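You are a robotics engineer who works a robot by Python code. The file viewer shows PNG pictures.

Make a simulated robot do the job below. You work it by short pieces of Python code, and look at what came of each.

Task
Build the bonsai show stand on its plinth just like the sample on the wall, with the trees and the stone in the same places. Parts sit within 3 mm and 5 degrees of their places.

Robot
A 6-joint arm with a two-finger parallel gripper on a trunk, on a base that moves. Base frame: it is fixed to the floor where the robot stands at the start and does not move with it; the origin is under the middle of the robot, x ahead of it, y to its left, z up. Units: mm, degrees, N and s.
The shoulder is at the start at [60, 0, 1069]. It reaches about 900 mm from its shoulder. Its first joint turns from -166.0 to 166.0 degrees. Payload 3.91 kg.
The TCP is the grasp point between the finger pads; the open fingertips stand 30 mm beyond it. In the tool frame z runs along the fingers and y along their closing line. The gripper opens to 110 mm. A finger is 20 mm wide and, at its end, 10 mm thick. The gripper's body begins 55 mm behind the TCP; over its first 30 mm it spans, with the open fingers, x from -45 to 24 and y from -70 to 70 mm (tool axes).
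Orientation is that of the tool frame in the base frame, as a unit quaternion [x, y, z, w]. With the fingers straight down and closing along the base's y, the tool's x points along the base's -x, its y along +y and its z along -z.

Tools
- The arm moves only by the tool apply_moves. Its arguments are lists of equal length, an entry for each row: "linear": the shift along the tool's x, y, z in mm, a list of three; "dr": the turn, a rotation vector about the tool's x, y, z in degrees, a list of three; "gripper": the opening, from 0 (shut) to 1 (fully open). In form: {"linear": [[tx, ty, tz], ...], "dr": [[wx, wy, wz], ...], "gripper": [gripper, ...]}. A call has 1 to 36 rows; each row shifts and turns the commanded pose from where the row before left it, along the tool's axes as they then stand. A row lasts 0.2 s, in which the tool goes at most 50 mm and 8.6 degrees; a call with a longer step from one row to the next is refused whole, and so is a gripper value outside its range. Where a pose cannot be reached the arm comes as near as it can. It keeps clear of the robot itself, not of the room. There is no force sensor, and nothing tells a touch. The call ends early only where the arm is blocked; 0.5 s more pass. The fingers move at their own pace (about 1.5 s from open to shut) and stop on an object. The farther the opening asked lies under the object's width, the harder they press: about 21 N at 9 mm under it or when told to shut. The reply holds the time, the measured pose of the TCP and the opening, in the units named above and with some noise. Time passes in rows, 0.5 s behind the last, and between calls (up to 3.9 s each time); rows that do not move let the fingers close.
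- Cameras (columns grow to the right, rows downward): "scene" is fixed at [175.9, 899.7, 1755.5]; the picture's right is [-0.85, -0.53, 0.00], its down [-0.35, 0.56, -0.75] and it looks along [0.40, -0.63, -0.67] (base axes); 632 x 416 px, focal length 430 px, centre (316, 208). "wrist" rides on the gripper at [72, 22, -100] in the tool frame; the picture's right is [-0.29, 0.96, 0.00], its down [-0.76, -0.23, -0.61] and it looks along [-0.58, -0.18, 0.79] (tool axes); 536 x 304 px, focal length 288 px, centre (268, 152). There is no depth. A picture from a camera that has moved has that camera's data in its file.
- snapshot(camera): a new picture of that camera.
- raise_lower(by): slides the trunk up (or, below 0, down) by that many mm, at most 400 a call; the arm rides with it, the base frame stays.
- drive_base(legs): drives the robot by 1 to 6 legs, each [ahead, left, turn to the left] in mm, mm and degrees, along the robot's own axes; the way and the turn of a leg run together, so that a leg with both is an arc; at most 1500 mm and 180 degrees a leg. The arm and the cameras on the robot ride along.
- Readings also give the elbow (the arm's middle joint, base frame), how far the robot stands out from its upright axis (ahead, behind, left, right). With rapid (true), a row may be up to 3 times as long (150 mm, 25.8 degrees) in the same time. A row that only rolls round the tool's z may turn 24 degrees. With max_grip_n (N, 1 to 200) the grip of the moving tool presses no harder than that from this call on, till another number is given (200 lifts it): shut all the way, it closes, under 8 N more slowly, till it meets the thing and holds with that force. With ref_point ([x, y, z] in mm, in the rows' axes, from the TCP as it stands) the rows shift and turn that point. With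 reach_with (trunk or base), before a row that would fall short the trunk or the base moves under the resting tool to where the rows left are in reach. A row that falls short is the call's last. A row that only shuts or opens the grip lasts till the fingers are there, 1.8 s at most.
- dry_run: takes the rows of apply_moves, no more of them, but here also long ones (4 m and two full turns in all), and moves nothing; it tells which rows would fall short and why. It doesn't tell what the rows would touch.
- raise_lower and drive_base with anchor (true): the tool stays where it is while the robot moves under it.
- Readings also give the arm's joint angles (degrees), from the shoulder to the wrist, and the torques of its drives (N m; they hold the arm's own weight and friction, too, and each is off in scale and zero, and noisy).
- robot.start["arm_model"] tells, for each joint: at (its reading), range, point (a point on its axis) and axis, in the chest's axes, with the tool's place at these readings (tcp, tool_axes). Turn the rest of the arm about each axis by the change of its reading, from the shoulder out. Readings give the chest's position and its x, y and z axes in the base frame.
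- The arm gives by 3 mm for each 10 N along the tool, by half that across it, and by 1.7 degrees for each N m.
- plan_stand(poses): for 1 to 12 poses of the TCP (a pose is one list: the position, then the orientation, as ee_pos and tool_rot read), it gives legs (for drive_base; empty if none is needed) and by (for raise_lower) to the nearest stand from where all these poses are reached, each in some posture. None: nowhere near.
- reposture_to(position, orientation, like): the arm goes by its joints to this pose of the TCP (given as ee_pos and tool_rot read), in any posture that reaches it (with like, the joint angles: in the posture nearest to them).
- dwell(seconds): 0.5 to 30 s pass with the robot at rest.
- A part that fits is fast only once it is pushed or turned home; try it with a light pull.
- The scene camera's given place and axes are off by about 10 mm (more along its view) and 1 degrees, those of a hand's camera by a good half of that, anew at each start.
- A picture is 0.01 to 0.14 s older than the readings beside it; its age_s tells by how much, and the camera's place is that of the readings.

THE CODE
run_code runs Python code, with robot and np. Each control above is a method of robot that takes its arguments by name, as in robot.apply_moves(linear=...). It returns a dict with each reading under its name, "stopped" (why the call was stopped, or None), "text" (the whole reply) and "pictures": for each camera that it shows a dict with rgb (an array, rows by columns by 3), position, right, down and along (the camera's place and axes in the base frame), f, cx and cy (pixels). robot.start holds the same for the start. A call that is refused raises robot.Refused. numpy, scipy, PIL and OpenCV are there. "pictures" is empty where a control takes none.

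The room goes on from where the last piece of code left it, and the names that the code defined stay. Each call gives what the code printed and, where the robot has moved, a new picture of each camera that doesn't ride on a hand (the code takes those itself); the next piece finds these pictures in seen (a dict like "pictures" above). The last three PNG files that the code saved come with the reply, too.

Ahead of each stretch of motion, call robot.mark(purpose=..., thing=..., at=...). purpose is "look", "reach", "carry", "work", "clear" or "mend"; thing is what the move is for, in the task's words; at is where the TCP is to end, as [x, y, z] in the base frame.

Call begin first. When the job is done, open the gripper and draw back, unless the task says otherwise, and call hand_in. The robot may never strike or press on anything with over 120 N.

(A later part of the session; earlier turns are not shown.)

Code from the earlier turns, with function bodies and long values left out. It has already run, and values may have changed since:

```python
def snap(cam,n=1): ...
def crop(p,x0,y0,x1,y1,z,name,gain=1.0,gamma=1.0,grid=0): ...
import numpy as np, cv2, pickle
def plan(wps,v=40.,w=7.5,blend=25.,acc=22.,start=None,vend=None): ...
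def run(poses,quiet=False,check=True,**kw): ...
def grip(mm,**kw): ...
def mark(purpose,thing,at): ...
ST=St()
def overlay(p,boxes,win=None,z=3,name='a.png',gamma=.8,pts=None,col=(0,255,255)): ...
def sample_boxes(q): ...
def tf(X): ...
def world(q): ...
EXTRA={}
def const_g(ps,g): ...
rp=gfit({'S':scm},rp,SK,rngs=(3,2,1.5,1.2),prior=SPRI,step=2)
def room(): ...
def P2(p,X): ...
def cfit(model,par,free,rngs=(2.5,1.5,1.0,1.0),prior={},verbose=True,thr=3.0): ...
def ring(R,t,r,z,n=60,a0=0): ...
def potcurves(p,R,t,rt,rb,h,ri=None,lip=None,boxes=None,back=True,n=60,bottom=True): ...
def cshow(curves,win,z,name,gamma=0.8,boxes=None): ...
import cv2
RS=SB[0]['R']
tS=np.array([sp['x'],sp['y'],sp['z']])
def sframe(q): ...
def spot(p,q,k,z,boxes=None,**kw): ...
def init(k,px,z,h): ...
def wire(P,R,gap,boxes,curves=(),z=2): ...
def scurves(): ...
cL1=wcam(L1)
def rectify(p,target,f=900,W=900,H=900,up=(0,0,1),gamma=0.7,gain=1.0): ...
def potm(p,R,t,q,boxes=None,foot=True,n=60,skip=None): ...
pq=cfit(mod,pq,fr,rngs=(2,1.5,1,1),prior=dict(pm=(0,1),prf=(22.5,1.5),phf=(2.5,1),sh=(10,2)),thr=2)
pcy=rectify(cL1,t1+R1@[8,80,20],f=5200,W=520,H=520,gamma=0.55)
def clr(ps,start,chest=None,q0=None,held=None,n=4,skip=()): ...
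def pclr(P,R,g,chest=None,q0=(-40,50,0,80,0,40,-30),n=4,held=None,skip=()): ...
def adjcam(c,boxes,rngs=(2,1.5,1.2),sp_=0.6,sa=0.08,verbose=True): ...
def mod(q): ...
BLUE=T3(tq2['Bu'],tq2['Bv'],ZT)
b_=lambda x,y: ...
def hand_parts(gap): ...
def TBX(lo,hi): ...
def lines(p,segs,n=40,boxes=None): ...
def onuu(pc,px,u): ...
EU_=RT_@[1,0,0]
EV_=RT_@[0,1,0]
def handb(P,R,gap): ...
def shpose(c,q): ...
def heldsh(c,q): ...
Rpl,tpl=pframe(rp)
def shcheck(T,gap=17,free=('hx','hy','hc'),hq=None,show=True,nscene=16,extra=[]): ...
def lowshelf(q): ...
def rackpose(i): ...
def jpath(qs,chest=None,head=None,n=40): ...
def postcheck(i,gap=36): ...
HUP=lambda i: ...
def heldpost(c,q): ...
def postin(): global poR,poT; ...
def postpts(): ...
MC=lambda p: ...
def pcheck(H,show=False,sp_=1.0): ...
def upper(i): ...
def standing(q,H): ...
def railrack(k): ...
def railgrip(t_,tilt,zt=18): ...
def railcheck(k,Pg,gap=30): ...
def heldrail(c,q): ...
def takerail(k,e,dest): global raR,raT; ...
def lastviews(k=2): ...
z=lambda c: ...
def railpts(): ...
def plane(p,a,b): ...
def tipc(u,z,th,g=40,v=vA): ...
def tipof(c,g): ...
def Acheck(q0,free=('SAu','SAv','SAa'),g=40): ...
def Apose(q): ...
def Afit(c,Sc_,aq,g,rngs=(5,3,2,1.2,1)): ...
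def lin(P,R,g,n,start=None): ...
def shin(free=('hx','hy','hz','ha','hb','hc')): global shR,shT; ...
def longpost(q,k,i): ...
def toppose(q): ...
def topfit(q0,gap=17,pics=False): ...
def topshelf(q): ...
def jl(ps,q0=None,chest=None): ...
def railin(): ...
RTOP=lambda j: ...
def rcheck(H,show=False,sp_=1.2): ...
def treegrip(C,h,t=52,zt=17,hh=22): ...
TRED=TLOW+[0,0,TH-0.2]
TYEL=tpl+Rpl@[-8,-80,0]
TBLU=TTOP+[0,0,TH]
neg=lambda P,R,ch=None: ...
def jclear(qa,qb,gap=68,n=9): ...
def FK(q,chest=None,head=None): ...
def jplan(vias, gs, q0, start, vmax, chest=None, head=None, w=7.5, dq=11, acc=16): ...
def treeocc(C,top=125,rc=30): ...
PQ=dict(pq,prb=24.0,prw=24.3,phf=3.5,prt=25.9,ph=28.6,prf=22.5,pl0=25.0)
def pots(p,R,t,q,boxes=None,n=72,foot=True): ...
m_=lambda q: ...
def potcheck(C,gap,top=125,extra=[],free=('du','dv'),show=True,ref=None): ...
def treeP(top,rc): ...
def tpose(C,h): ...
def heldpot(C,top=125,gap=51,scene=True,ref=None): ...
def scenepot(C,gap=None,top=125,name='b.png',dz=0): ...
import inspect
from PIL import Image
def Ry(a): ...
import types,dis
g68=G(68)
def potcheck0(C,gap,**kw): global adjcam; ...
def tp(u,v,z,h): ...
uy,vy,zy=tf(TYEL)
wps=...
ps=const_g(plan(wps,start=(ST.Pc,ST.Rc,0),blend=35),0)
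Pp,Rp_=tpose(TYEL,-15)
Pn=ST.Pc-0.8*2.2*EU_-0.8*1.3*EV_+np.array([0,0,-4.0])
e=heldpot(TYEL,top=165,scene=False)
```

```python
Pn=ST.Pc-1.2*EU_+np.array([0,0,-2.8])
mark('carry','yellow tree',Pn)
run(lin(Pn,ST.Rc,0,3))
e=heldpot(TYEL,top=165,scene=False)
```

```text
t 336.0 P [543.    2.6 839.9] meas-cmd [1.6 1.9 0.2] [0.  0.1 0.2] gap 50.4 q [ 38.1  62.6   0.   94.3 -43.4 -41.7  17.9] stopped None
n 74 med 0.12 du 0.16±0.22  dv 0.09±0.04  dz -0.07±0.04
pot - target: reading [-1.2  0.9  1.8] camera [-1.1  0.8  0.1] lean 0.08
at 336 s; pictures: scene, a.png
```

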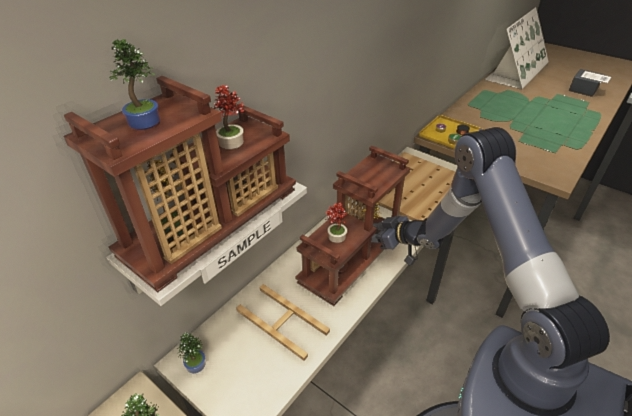

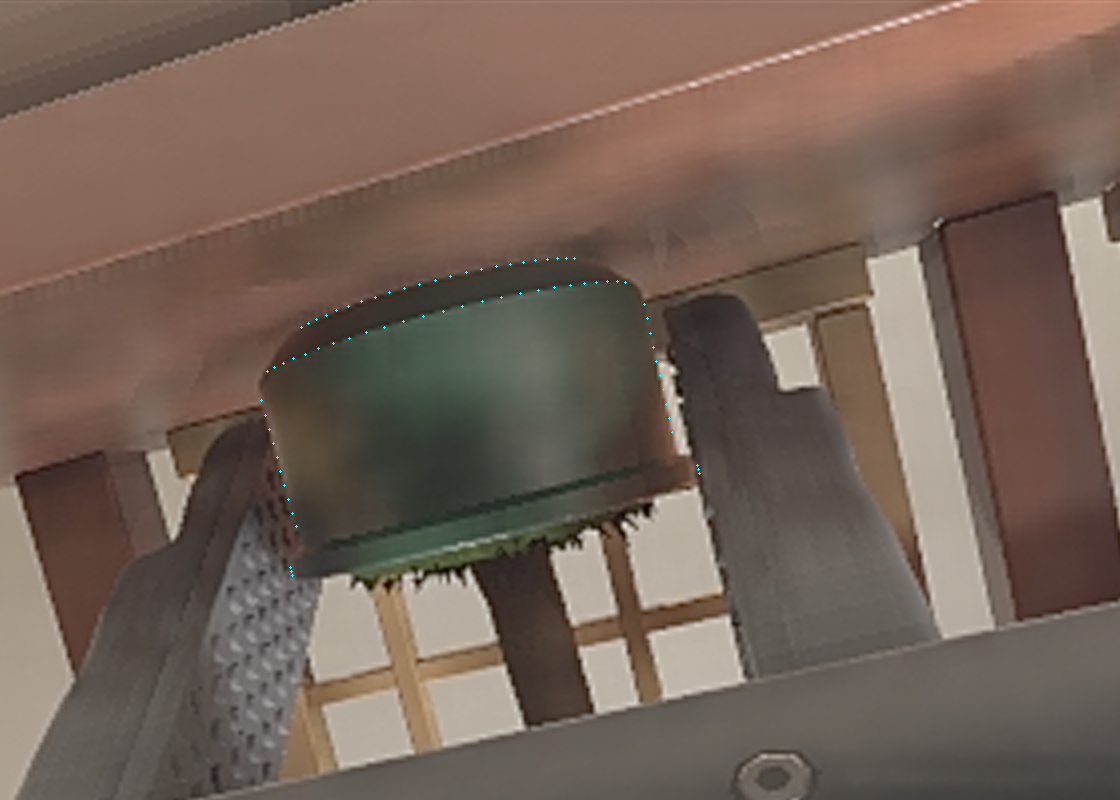

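```python
Pn=ST.Pc+0.8*EU_-0.9*EV_
mark('carry','yellow tree',Pn)
run(lin(Pn,ST.Rc,0,2))
e=heldpot(TYEL,top=165,scene=False)
```

```text
t 336.5 P [542.1   1.4 839.4] meas-cmd [ 0.   1.7 -0.3] [-0.1  0.1  0.1] gap 50.4 q [ 38.3  62.7   0.   94.1 -43.6 -41.7  18. ] stopped None
n 74 med 0.12 du 0.15±0.22  dv 0.09±0.04  dz -0.06±0.04
pot - target: reading [-1.2 -0.4  1. ] camera [-1.1 -0.2 -0.2] lean 0.21
at 337 s; pictures: scene, a.png
```

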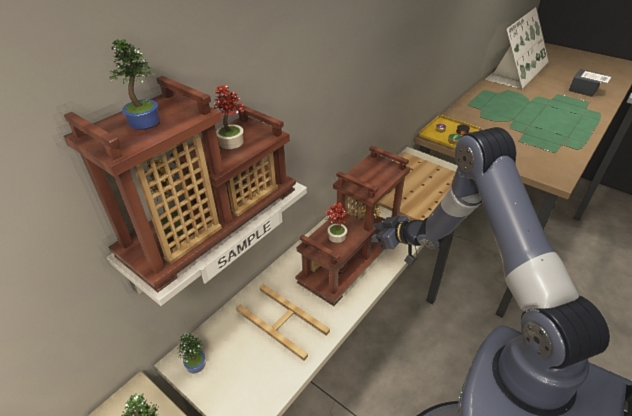

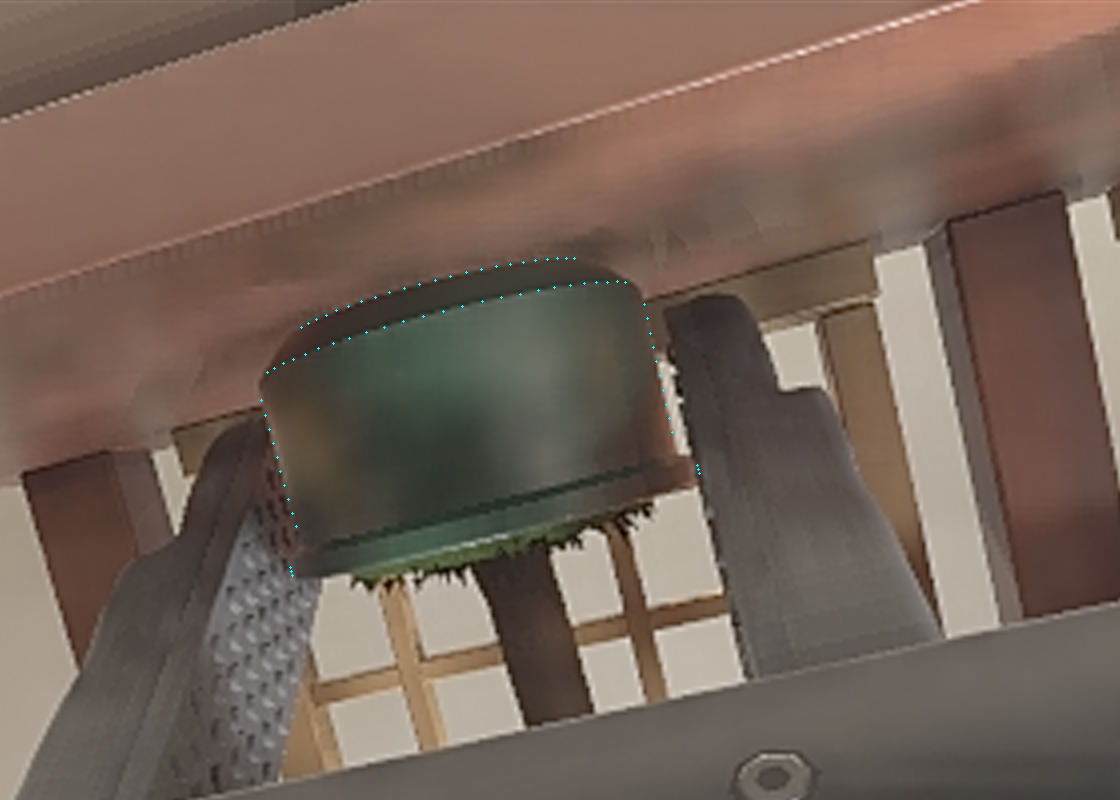

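```python
print({k:round(float(v),2) for k,v in PQ.items()})
print({k:round(float(v),2) for k,v in pq.items()})
pics=[]
for k,v in list(globals().items()):
    if isinstance(v,dict) and 'rgb' in v: pics.append((k,v['rgb'].shape,np.round(v['position']) if 'position' in v else None,np.round(v['along'],2) if 'along' in v else None))
    elif isinstance(v,dict) and any(isinstance(x,dict) and 'rgb' in x for x in v.values()): pics.append((k,list(v.keys())))
    elif isinstance(v,(list,tuple)) and any(isinstance(x,dict) and 'rgb' in x for x in v): pics.append((k,len(v)))
for p_ in pics: print(p_)
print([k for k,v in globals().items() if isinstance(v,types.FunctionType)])
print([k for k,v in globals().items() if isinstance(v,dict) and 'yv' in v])
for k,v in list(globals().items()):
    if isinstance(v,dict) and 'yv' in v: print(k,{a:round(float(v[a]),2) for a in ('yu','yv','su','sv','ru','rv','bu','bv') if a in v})
```

```text
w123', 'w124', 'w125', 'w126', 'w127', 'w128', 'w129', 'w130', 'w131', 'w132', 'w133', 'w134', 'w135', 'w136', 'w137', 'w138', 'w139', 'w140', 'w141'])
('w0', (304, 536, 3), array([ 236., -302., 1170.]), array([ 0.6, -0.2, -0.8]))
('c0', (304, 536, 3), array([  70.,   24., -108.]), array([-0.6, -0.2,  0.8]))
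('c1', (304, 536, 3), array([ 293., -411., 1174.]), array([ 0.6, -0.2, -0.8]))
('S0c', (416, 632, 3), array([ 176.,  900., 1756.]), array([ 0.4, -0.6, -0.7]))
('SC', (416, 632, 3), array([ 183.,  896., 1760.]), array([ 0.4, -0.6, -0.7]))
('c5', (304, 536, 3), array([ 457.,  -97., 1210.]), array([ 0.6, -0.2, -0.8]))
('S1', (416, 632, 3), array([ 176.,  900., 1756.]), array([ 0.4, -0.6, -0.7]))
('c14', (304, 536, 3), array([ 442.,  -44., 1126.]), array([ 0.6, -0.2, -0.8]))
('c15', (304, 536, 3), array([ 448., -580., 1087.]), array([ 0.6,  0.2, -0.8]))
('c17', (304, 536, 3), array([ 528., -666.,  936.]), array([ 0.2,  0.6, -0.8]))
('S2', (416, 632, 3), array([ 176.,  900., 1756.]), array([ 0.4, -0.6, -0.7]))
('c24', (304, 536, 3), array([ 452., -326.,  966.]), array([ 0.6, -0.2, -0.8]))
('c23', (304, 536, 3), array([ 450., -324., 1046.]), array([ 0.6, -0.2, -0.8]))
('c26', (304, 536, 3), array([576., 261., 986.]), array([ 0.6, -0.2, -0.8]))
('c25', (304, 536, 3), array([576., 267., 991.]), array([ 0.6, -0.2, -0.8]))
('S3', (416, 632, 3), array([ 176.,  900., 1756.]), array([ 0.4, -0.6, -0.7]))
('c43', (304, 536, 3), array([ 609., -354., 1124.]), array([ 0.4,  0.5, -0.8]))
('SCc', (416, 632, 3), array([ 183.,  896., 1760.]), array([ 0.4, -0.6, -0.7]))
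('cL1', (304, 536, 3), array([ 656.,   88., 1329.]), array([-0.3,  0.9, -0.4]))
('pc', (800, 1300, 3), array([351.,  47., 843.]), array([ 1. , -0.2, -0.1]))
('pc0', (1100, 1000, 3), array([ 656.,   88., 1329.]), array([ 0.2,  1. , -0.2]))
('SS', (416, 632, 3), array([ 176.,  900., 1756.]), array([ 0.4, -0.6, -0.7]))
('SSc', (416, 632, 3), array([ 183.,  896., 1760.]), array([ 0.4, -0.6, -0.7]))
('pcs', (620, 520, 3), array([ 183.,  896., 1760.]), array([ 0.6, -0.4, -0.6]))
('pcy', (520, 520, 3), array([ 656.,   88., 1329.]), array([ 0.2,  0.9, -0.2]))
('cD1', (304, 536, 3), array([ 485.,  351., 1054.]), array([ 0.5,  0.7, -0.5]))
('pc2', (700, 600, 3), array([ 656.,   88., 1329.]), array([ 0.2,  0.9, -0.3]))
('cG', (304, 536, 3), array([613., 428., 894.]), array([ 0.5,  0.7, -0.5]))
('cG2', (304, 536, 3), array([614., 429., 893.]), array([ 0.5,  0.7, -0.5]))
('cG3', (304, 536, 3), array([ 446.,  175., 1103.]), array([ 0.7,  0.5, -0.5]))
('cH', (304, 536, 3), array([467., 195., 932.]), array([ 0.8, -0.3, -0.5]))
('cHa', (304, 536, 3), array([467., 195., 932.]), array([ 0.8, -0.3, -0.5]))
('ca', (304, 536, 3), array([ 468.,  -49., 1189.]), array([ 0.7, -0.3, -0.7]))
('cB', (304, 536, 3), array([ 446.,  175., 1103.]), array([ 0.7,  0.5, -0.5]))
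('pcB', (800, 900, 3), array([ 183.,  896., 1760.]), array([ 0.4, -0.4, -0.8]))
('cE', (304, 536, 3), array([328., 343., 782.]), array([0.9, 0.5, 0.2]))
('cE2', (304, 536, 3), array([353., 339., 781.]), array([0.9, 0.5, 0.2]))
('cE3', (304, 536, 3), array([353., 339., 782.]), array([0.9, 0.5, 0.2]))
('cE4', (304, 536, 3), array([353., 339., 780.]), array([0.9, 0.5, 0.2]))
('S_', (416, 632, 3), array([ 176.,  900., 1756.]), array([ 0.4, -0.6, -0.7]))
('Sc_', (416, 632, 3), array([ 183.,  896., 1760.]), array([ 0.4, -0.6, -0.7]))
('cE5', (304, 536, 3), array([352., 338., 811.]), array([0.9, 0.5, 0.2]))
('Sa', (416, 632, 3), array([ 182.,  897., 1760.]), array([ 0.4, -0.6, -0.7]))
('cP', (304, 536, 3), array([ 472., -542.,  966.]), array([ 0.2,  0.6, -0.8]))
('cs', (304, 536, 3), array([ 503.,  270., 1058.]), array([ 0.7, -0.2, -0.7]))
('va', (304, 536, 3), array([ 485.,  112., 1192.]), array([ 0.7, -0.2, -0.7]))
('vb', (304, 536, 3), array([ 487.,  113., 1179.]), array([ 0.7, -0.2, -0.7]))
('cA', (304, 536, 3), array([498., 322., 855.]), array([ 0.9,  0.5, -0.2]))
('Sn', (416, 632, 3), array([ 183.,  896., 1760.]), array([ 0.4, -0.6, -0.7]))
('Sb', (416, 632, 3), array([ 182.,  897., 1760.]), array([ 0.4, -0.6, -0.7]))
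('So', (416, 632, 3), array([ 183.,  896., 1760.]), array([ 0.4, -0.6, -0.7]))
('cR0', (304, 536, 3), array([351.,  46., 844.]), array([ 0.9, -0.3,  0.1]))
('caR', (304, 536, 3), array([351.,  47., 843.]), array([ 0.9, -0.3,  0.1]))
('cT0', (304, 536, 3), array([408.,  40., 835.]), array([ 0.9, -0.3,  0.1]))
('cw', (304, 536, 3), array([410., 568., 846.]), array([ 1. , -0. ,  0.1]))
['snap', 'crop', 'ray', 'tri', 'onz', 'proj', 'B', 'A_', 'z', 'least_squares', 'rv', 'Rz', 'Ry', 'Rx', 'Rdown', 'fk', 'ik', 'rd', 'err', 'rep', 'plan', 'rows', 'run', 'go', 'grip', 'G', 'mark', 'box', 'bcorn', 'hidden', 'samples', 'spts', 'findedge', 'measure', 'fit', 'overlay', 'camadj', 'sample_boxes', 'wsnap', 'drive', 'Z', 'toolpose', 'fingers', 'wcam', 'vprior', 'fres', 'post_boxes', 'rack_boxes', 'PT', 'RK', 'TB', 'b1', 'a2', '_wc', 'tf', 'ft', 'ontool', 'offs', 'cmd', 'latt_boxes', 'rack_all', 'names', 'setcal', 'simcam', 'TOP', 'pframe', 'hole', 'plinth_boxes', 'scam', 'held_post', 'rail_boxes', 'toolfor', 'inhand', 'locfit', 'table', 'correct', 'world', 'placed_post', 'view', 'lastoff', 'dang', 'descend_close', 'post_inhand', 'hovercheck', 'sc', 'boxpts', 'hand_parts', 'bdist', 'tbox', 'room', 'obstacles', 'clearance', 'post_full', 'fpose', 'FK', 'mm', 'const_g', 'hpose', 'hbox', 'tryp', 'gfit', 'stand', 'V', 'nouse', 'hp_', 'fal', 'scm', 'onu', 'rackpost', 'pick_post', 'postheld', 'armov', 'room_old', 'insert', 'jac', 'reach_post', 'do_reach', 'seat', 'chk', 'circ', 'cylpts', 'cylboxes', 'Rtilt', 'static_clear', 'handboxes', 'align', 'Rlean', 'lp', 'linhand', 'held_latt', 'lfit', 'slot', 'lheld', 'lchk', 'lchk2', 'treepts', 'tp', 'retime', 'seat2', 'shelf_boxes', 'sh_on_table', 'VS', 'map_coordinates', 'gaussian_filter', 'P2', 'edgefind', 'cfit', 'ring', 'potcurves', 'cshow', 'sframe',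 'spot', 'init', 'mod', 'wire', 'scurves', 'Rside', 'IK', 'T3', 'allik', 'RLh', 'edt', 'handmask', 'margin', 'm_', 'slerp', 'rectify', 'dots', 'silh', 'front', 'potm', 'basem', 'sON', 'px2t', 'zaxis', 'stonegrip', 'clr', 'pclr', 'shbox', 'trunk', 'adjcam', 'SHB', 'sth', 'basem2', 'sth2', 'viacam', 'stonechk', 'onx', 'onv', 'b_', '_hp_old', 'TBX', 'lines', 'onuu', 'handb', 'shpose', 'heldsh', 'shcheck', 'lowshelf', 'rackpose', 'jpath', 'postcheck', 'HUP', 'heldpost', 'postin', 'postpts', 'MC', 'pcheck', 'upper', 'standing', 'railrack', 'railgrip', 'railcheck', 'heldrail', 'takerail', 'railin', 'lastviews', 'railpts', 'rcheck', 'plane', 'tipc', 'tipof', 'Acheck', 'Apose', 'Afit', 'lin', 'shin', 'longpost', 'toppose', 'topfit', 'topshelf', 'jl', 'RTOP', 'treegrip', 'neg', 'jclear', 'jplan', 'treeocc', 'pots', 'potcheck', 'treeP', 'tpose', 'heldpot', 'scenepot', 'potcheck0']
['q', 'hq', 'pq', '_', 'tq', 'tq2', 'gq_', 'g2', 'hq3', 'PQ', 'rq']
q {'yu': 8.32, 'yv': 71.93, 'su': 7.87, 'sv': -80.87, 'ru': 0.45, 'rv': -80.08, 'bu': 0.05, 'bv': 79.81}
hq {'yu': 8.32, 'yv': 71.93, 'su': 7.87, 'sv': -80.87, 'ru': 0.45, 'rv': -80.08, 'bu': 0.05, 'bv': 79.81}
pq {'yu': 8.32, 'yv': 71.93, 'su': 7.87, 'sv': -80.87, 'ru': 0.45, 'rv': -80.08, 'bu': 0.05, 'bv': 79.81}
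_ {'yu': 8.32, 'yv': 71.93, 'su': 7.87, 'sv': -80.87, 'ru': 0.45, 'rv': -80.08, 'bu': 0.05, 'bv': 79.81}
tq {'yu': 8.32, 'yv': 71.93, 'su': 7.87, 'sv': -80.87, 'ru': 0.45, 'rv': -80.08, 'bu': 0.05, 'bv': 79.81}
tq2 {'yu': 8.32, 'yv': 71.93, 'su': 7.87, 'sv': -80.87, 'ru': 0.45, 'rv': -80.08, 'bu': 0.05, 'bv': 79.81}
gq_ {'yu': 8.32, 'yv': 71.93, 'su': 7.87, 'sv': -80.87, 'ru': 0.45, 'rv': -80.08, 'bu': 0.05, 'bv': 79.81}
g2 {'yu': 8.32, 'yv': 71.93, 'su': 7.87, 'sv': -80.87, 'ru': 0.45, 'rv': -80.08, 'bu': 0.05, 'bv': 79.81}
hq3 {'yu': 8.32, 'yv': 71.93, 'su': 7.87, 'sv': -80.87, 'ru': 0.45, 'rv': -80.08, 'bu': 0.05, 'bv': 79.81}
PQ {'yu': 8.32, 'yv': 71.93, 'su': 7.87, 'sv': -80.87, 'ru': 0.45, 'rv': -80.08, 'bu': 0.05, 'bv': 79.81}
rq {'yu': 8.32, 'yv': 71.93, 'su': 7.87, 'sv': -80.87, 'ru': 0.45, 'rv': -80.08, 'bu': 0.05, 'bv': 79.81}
at 337 s; pictures: none, as the robot has not moved
```

```python
print(Rpl,tpl, Rpl.T@(TYEL-tpl), Rpl.T@(TRED-tpl), Rpl.T@(TBLU-tpl))
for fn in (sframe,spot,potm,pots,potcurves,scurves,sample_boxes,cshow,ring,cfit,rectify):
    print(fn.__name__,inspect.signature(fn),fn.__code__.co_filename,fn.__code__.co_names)
Image.fromarray(cL1['rgb'].astype(np.uint8)).resize((1340,760),Image.LANCZOS).save('a.png')
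Image.fromarray(np.clip(pcy['rgb'],0,255).astype(np.uint8)).resize((1040,1040),Image.LANCZOS).save('b.png')
SS2=snap('scene',24)
crop(SS2,90,120,260,300,6,'c.png',gamma=0.7)
```

```text
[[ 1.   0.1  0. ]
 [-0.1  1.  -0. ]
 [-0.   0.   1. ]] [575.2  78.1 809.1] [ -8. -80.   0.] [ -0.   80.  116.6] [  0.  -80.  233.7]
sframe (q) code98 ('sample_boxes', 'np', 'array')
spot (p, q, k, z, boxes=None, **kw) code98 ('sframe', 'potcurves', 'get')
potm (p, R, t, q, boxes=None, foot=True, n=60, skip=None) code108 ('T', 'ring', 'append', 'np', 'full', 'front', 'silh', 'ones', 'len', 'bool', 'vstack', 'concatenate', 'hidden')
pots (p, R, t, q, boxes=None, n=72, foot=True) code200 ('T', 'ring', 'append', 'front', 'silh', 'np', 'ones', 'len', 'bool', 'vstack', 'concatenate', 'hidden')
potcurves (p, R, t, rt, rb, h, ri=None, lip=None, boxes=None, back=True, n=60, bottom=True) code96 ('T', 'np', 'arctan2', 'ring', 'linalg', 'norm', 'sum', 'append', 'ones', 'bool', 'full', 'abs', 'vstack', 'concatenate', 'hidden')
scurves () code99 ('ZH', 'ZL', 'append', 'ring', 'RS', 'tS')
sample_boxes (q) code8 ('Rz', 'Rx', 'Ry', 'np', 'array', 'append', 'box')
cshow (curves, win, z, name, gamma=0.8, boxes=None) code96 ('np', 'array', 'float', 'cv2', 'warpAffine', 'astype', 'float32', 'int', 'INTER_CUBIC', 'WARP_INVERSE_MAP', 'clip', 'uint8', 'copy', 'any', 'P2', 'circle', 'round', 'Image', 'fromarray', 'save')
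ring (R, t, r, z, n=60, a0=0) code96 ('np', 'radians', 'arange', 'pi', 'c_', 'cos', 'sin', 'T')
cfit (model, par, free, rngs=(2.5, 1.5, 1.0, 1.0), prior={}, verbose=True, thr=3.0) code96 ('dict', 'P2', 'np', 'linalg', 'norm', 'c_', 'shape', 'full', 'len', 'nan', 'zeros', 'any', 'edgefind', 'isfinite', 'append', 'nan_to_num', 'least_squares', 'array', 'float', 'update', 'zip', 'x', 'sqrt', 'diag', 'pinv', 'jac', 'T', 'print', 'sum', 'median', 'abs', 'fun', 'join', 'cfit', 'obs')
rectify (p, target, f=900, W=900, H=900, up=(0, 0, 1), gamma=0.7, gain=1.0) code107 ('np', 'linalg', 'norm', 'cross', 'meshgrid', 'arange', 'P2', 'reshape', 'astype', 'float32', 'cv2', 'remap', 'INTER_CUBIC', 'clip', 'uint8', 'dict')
at 337 s; pictures: a.png, b.png, c.png
```

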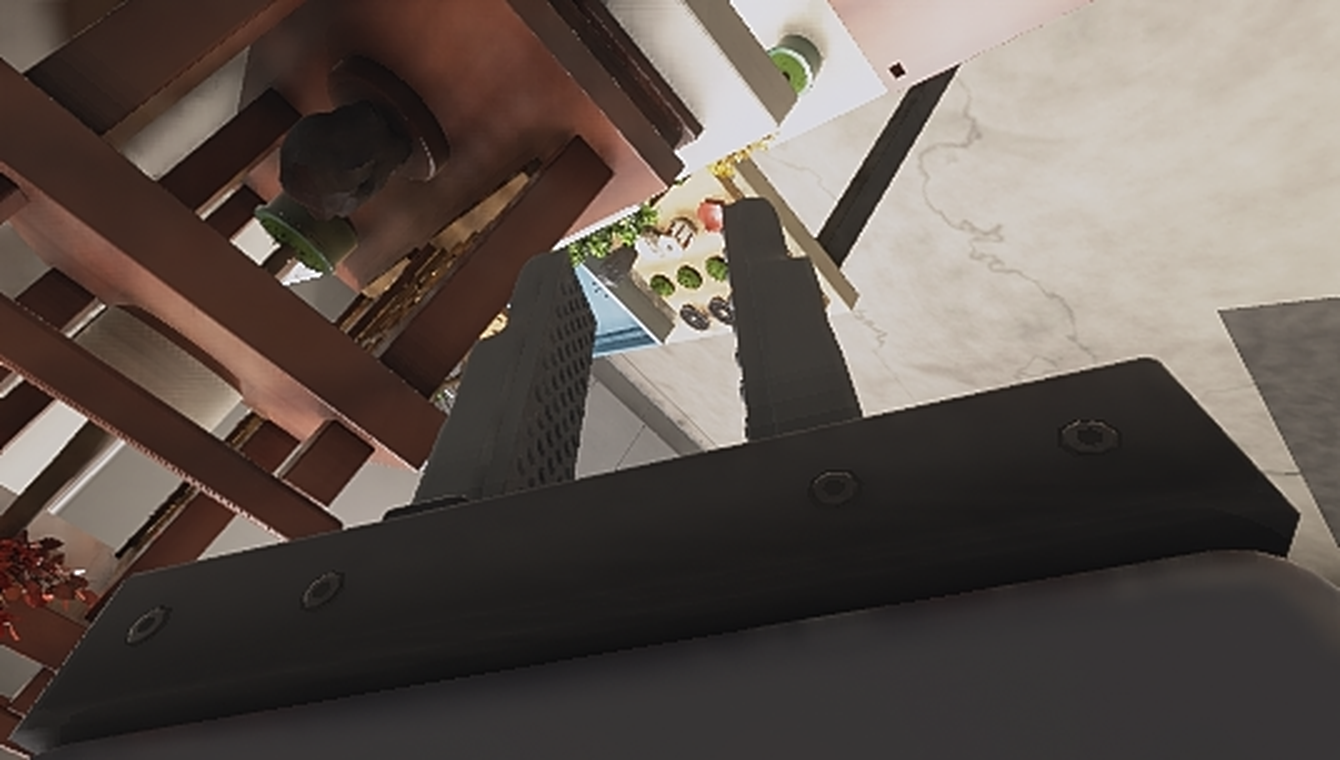

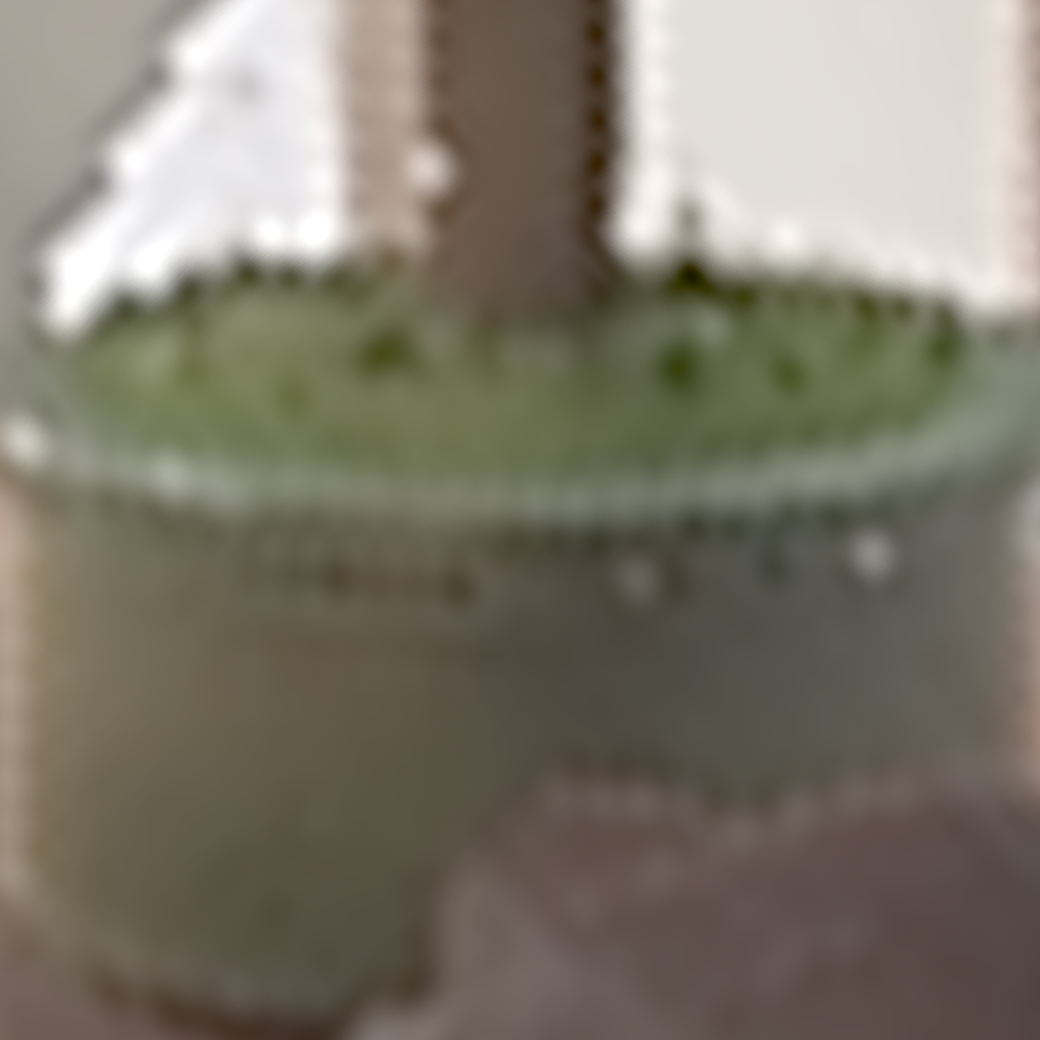

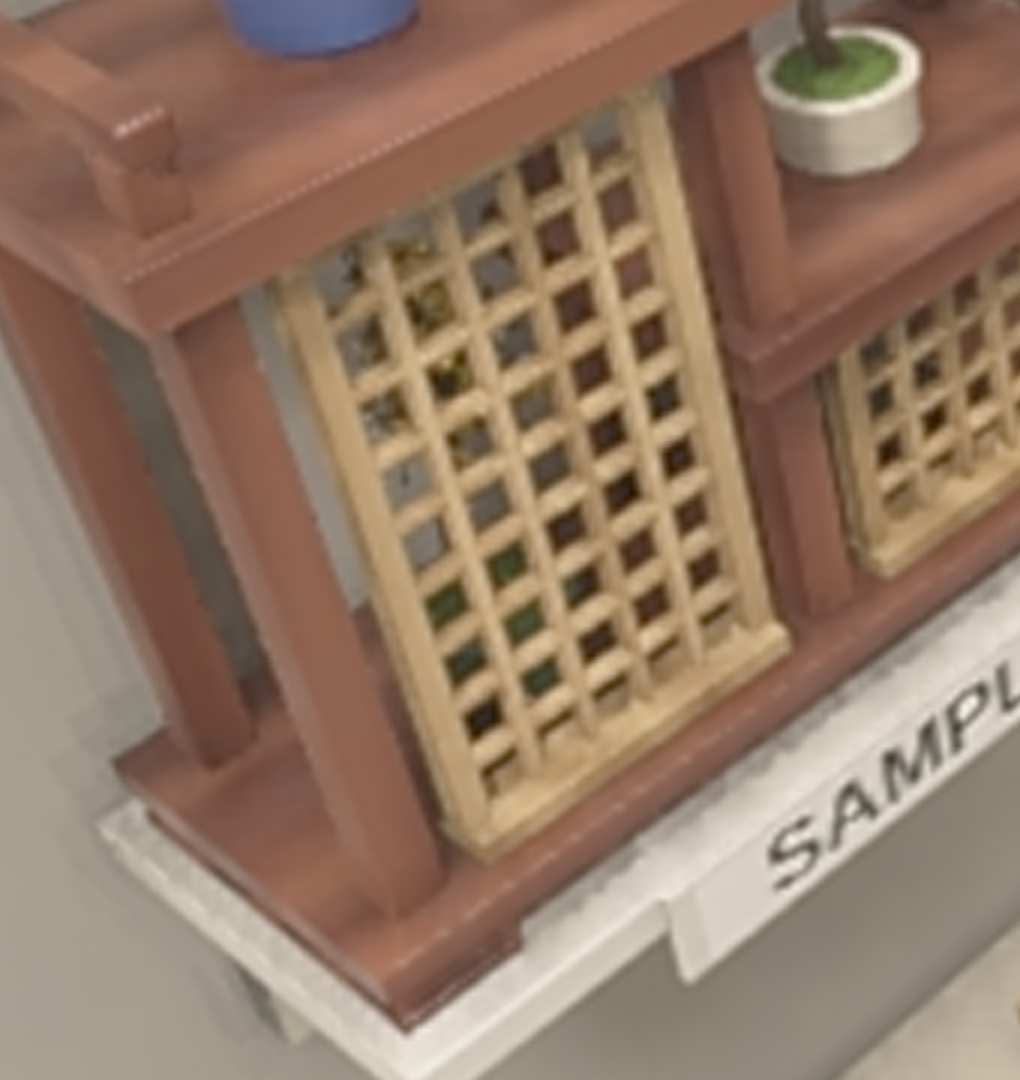

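```python
print(RS,tS)
try: print(sframe(PQ))
except Exception as ex: print('sframe',ex)
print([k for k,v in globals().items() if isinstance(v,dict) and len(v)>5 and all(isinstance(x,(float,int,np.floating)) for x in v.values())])
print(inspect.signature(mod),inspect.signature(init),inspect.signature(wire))
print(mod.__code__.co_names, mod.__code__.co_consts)
print(cL1.keys(), {k:cL1[k] for k in cL1 if k!='rgb'})
print(len(world(rp)))
for b in world(rp):
    print(np.round(Rpl.T@(b['c']-tpl),1),np.round(b['h'],1),b['use'],b.get('name'))
```

```text
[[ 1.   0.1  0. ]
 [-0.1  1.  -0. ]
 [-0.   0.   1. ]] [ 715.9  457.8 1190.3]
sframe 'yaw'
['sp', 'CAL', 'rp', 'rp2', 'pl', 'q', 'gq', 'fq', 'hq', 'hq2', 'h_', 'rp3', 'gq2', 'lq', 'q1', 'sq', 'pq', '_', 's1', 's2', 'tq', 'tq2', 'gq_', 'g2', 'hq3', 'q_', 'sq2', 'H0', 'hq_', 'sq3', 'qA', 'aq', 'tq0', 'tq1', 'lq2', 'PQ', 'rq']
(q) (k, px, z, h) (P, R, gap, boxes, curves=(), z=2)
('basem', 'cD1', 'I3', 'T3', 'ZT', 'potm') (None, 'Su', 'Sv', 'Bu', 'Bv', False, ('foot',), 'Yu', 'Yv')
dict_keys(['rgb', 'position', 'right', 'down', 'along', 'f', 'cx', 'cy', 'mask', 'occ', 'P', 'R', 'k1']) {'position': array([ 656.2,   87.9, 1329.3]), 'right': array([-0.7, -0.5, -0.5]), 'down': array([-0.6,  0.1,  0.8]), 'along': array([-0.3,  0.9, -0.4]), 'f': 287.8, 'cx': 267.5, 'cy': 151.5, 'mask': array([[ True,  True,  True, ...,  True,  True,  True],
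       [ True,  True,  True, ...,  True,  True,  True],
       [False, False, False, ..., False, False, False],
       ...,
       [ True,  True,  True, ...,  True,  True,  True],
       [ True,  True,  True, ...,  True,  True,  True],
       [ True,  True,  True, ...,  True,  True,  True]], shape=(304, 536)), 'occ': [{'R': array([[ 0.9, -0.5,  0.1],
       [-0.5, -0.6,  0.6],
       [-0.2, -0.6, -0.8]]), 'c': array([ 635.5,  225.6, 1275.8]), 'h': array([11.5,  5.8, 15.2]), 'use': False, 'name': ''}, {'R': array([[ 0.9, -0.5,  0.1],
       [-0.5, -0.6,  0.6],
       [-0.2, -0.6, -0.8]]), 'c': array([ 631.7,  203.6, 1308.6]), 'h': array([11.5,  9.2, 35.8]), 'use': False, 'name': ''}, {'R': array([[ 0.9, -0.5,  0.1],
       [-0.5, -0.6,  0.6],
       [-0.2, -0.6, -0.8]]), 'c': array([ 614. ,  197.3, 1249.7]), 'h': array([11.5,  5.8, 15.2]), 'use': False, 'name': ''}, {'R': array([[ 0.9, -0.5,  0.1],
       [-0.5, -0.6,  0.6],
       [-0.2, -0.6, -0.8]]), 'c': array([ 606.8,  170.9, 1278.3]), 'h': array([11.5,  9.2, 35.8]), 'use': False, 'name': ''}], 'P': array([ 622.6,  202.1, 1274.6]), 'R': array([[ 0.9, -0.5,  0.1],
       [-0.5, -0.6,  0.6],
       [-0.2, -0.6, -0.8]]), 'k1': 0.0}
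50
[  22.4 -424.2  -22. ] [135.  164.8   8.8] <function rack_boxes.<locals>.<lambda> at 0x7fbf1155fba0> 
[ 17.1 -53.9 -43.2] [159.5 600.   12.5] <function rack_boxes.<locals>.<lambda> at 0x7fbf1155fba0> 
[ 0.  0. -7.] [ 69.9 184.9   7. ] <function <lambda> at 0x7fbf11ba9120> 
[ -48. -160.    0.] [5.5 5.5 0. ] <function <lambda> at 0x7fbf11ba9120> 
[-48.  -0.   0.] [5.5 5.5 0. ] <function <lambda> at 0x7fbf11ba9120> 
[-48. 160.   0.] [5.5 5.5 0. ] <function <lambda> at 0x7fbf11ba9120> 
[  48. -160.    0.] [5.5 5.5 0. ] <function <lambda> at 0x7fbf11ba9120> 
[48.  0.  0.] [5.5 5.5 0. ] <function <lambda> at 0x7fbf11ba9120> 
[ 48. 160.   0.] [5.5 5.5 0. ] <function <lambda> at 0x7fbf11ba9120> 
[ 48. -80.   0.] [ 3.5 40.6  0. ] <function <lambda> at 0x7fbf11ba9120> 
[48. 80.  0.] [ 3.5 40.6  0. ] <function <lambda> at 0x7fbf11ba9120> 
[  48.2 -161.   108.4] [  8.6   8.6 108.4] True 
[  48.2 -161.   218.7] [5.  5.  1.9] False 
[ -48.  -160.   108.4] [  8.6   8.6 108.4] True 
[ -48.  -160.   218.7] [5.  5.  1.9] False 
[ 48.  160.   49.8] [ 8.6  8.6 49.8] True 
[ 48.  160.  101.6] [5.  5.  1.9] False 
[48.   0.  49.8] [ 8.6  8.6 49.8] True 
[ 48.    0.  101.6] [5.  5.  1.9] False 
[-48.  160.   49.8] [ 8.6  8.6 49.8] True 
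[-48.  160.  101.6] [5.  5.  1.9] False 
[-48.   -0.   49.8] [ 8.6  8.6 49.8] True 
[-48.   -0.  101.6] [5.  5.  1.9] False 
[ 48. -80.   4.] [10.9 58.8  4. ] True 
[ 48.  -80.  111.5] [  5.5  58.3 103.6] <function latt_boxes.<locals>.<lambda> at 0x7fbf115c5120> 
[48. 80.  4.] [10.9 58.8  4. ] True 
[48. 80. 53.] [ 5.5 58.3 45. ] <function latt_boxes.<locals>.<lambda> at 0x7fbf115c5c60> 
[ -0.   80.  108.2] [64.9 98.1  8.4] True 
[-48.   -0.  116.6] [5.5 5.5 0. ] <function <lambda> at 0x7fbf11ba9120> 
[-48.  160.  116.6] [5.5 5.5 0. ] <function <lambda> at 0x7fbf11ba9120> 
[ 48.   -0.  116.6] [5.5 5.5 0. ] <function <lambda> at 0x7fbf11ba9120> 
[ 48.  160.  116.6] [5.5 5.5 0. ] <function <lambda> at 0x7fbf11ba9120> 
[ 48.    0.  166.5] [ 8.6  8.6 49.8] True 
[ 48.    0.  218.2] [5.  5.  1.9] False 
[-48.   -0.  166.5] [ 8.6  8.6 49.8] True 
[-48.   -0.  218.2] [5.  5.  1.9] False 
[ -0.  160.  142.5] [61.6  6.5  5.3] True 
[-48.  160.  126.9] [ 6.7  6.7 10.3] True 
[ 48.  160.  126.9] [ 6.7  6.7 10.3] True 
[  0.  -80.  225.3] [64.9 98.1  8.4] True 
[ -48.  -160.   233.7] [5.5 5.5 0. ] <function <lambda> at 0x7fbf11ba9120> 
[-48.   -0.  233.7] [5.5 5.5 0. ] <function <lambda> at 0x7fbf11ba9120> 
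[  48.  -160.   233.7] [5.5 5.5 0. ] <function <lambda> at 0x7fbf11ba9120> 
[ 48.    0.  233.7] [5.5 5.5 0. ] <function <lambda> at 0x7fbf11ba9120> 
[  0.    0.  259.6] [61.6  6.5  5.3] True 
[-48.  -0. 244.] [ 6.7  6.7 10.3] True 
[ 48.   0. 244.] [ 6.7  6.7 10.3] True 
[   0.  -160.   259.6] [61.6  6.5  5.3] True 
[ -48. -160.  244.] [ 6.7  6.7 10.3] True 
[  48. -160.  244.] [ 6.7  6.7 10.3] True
at 337 s; pictures: none, as the robot has not moved
```

```python
R180=np.diag([-1.,-1,1])
def tosample(b):
    M=RS@R180@Rpl.T
    d=dict(b); d['R']=M@b['R']; d['c']=tS+M@(b['c']-tpl); return d
SB=[tosample(b) for b in world(rp)[2:] if b['h'][2]>0.1]
cLa=adjcam(cL1,SB)
print(cLa['position']-cL1['position'])
overlay(cLa,SB,win=(0,0,290,230),z=4,name='a.png',gamma=0.6)
def potdraw(cam,cands,tgt,f,W,H,name,gamma=0.55):
    pc_=rectify(cam,tgt,f=f,W=W,H=H,gamma=gamma)
    im=np.ascontiguousarray(np.clip(pc_['rgb'],0,255).astype(np.uint8))
    for (u_,v_),col in cands:
        t_=tS+RS@np.array([u_,v_,0])
        for r_,z_ in ((PQ['prt'],PQ['ph']),(PQ['prt'],25.0),(PQ['prb'],PQ['phf']),(20,0)):
            Xr=t_+np.c_[r_*np.cos(np.radians(np.arange(0,360,6))),r_*np.sin(np.radians(np.arange(0,360,6))),np.full(60,z_)]@RS.T
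            for x_,y_ in P2(pc_,Xr)[:,:2]: cv2.circle(im,(int(round(x_)),int(round(y_))),2,col,-1)
    Image.fromarray(im).save(name); return pc_
import cv2
pc_=potdraw(cLa,[((8,80),(0,255,255))],tS+RS@np.array([8,80,15]),5000,1000,800,'b.png')
pc_=potdraw(cLa,[((8.3,71.9),(255,255,0))],tS+RS@np.array([8,80,15]),5000,1000,800,'c.png')
```

```text
n [1155] med [0.3]
cx_=0.62(0.08)  cy_=-2.21(0.09)  cz_=-0.48(0.07)  ca=0.12(0.02)  cb=0.31(0.02)  cc=-0.04(0.01)
[ 0.6 -2.2 -0.5]
at 337 s; pictures: a.png, b.png, c.png
```

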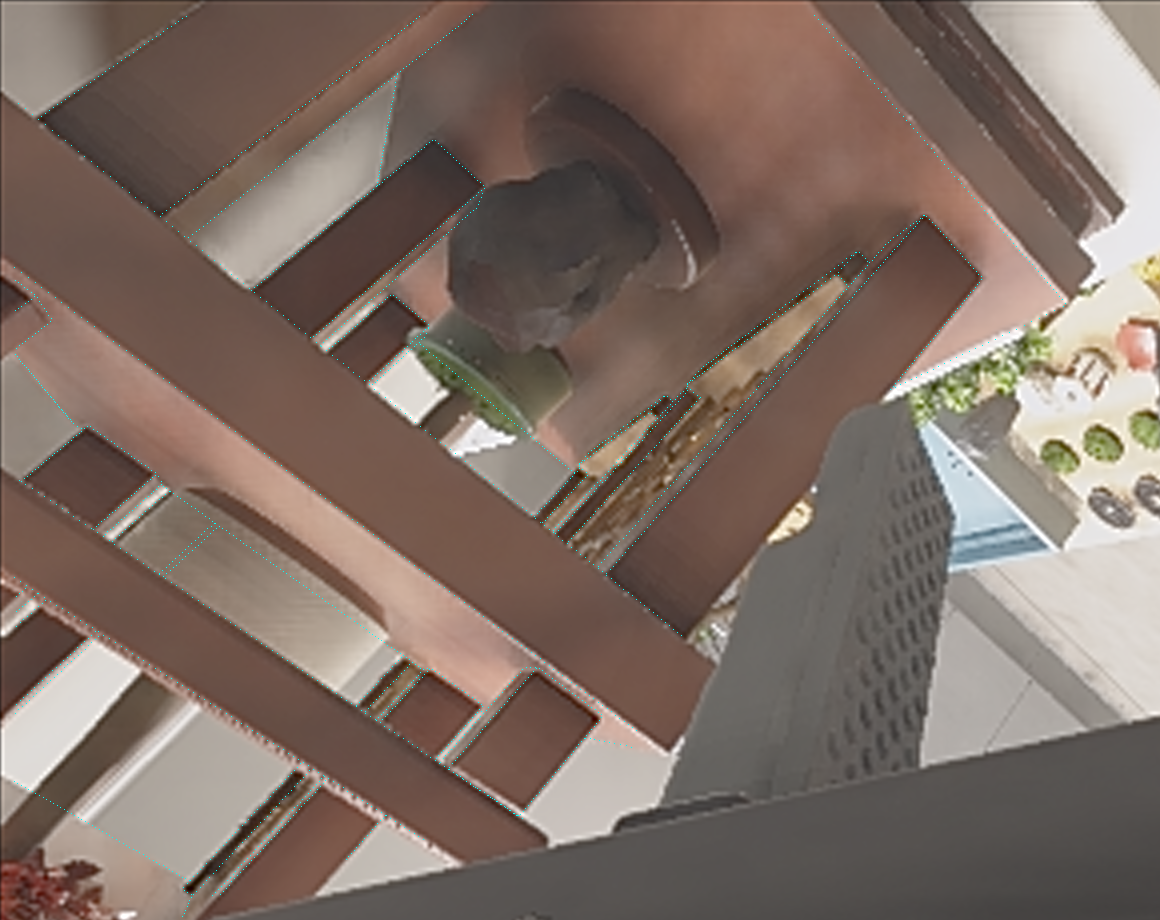

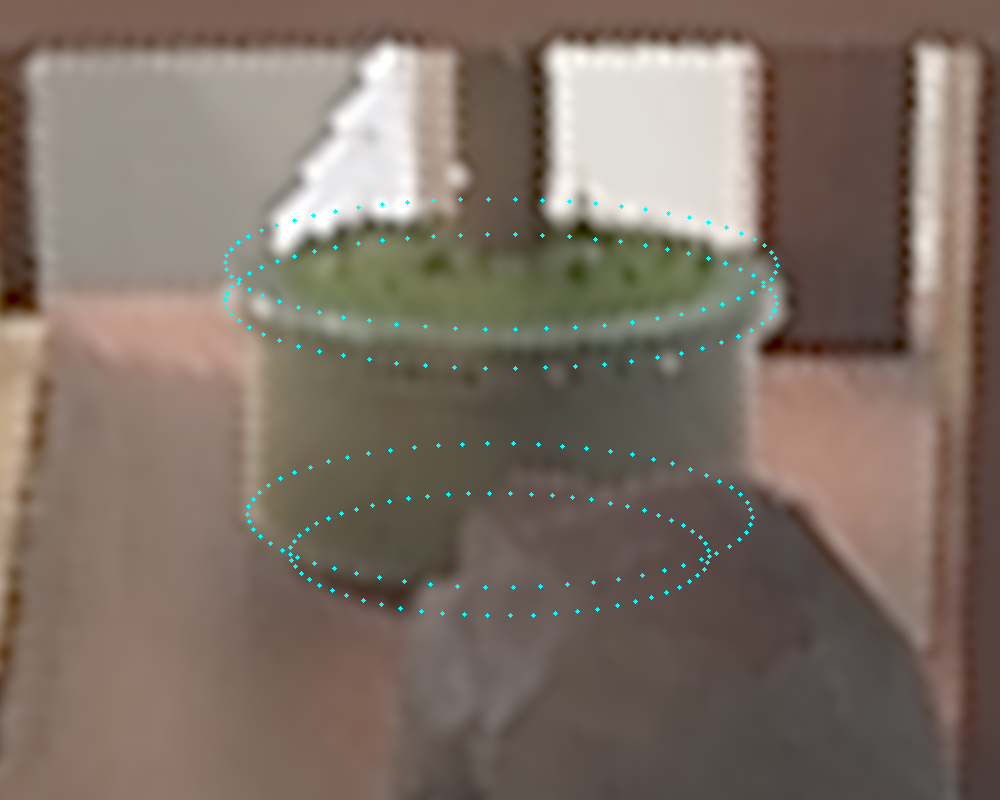

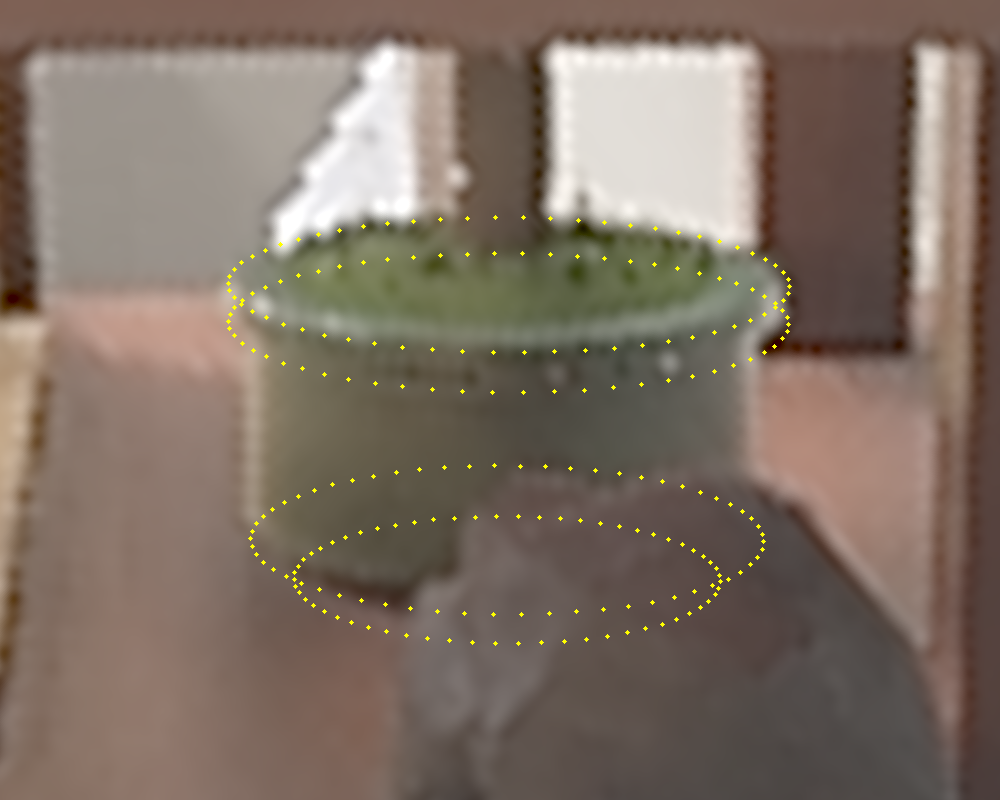

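```python
h0=np.array([ST.Rc[0,2],ST.Rc[1,2],0]);h0/=np.linalg.norm(h0)
Pw=ST.Pc-h0*105+np.array([0,0,10])
ps=const_g(plan([(ST.Pc-h0*45+np.array([0,0,4]),ST.Rc,g68,22),(Pw,ST.Rc,g68,32)],start=(ST.Pc,ST.Rc,g68)),g68)
print(len(ps),clr(ps,(ST.Pc,ST.Rc,g68)))
mark('clear','yellow tree',Pw)
grip(68)
X,Pv,Rv=potcheck(TYEL+np.array([-1,0,0]),68,top=165,free=('du','dv','dz'));print(tf(X)-tf(TYEL))
run(ps)
X,Pv,Rv=potcheck(TYEL+np.array([-1,0,0]),68,top=165,free=('du','dv','dz'));print(tf(X)-tf(TYEL))
X,Pv,Rv=potcheck(TYEL+np.array([-1,0,0]),68,top=165,free=('du','dv'));print(tf(X)-tf(TYEL))
```

```text
6 7 row 0/6 (finger, part@143,653,802) | 18 row 0/6 (body, part@95,493,917) | 20 row 0/6 (finger, part@95,493,917) | 20 row 0/6 (body, part@144,733,917) | q min [ 39.  58.  96. -47. -52.   9.   0.] max [ 48.  62. 111. -43. -43.  17.   0.] maxstep [2. 1. 4. 1. 2. 2.]
t 337.3 P [544.5   0.6 838.2] meas-cmd [ 2.4  0.9 -1.5] [0.1 0.1 0.2] gap 68.4 q [ 38.2  62.8   0.   94.  -43.6 -41.7  18.1] stopped None
n 74 med 0.14 du -0.02±0.19  dv 0.03±0.04  dz -0.27±0.04
pot - given [-0.   0.  -0.3]  axis point in tool [-0.8  0.1 14.9]  cam-reading [-0.7  0.2 -1.1]
[-1.  -0.1 -0.3]
t 338.9 P [441.4  13.6 849.9] meas-cmd [3.6 1.9 0.2] [0.1 0.1 0.2] gap 68.4 q [ 47.6  58.    0.  110.4 -46.7 -51.9   9.5] stopped None
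n 76 med 0.15 du 1.12±0.58  dv -0.11±0.08  dz 0.22±0.09
pot - given [ 1.1 -0.1  0.2]  axis point in tool [-43.5  -1.  111.5]  cam-reading [-0.9 -0.1 -1.3]
[ 0.1 -0.2  0.2]
n 76 med 0.14 du 2.44±0.25  dv -0.24±0.06
pot - given [ 2.4 -0.2  0. ]  axis point in tool [-43.9  -1.2 112.8]  cam-reading [-0.9 -0.1 -1.3]
[ 1.4 -0.4  0. ]
at 339 s; pictures: scene, a.png
```

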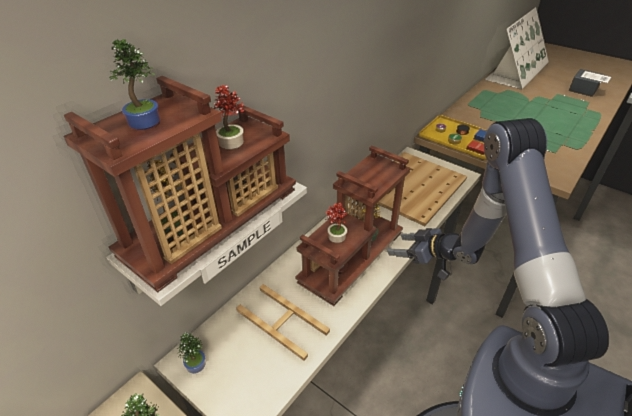

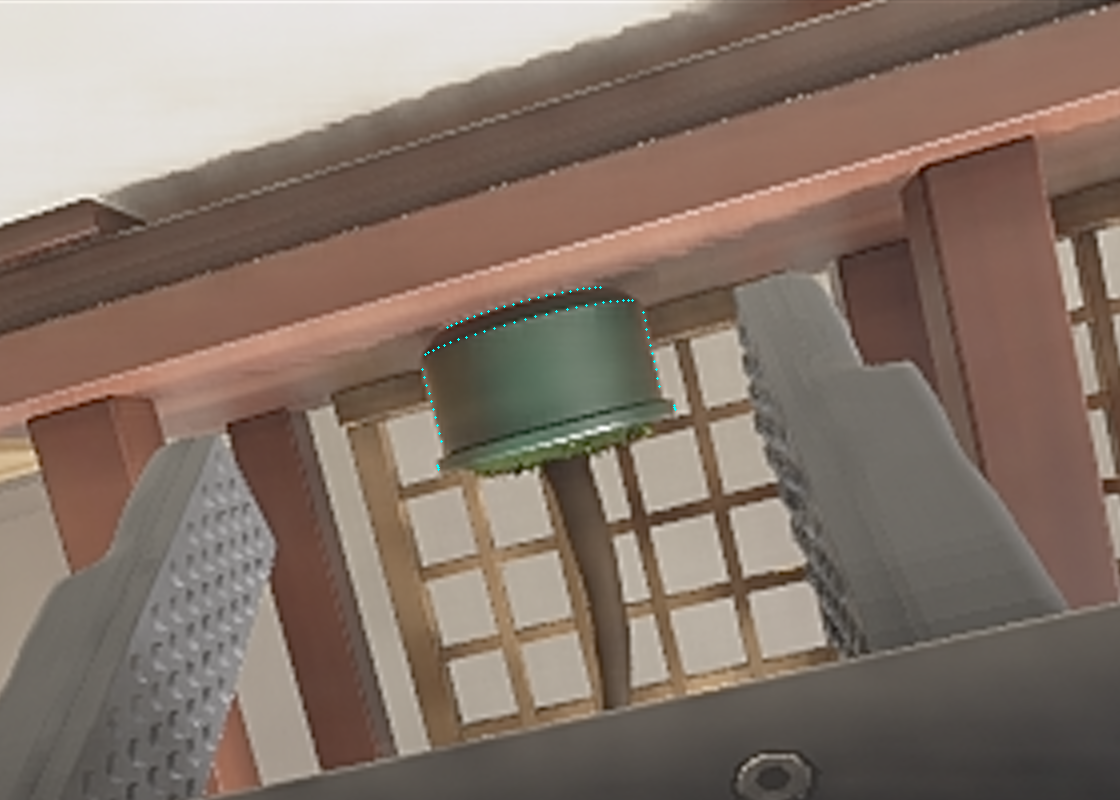

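```python
EXTRA['yel']=treeocc(TYEL,165,40)
q=scenepot(BLUE,top=132,name='c.png'); print(q['du'],q['dv'])
B1=BLUE+np.array([0,0,1.5])
for h_,t_ in ((45,52),(50,52),(55,52),(50,48),(50,55)):
    P_,R_=treegrip(B1,h_,t_); print(h_,t_,pclr(P_,R_,68,n=6))
print(EXTRA['bluecrown'][0])
for b in room(rp) if 'rp' in inspect.signature(room).parameters or len(inspect.signature(room).parameters)==1 else room():
    print(b.get('name'),np.round(tf(b['c']),0),np.round(b['h'],0))
```

```text
n 94 med 0.21 du 1.26±0.15  dv -1.00±0.12
1.2581775163122415 -0.9993312696700148
45 52 3 (body, bluecrown) | 4 (finger, bluepot) | 6 (finger, bluecrown) | 7 (finger, table) | 29 (cam, table) | 36 (wrist, bluecrown) [-21, 78, 0, 51, 89, 14, -101]
50 52 3 (body, bluecrown) | 4 (finger, bluepot) | 5 (finger, bluecrown) | 7 (finger, table) | 29 (cam, table) | 35 (finger, wall) [-19, 79, 0, 50, 83, 19, -98]
55 52 2 (body, bluecrown) | 4 (finger, bluepot) | 5 (finger, bluecrown) | 7 (finger, table) | 29 (cam, table) | 33 (finger, wall) [-18, 80, 0, 47, 78, 24, -97]
50 48 -2 (body, bluecrown) | 3 (finger, bluecrown) | 4 (finger, bluepot) | 7 (finger, table) | 29 (wrist, bluecrown) | 35 (finger, wall) [-20, 78, 0, 47, 64, 19, -79]
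50 55 4 (finger, bluepot) | 6 (body, bluecrown) | 7 (finger, table) | 7 (finger, bluecrown) | 21 (cam, table) | 35 (finger, wall) [-19, 79, 0, 51, 96, 20, -111]
{'R': array([[1., 0., 0.],
       [0., 1., 0.],
       [0., 0., 1.]]), 'c': array([731.6, 592.6, 876.9]), 'h': array([38. , 10.3, 36.5]), 'use': False, 'name': ''}
wall [ 360.  500. 1250.] [  40. 2000. 1250.]
table [160. 622. 766.] [160. 622.  14.]
desk [  10. -474.  796.] [310. 426.  30.]
wallshelf [ 238. 1043. 1152.] [ 82. 204.  10.]
label [ 158. 1037. 1139.] [  2. 113.  23.]
sample [ 245. 1046. 1308.] [ 75. 186. 148.]
sampletree [ 245. 1125. 1482.] [45. 45. 62.]
bracket [ 260.  874. 1132.] [60. 12. 12.]
bracket [ 295.  874. 1084.] [25. 12. 59.]
bracket [ 260. 1214. 1132.] [60. 12. 12.]
bracket [ 295. 1214. 1084.] [25. 12. 59.]
sidetable [ 160. 1490.  825.] [160. 210. 125.]
at 339 s; pictures: c.png
```

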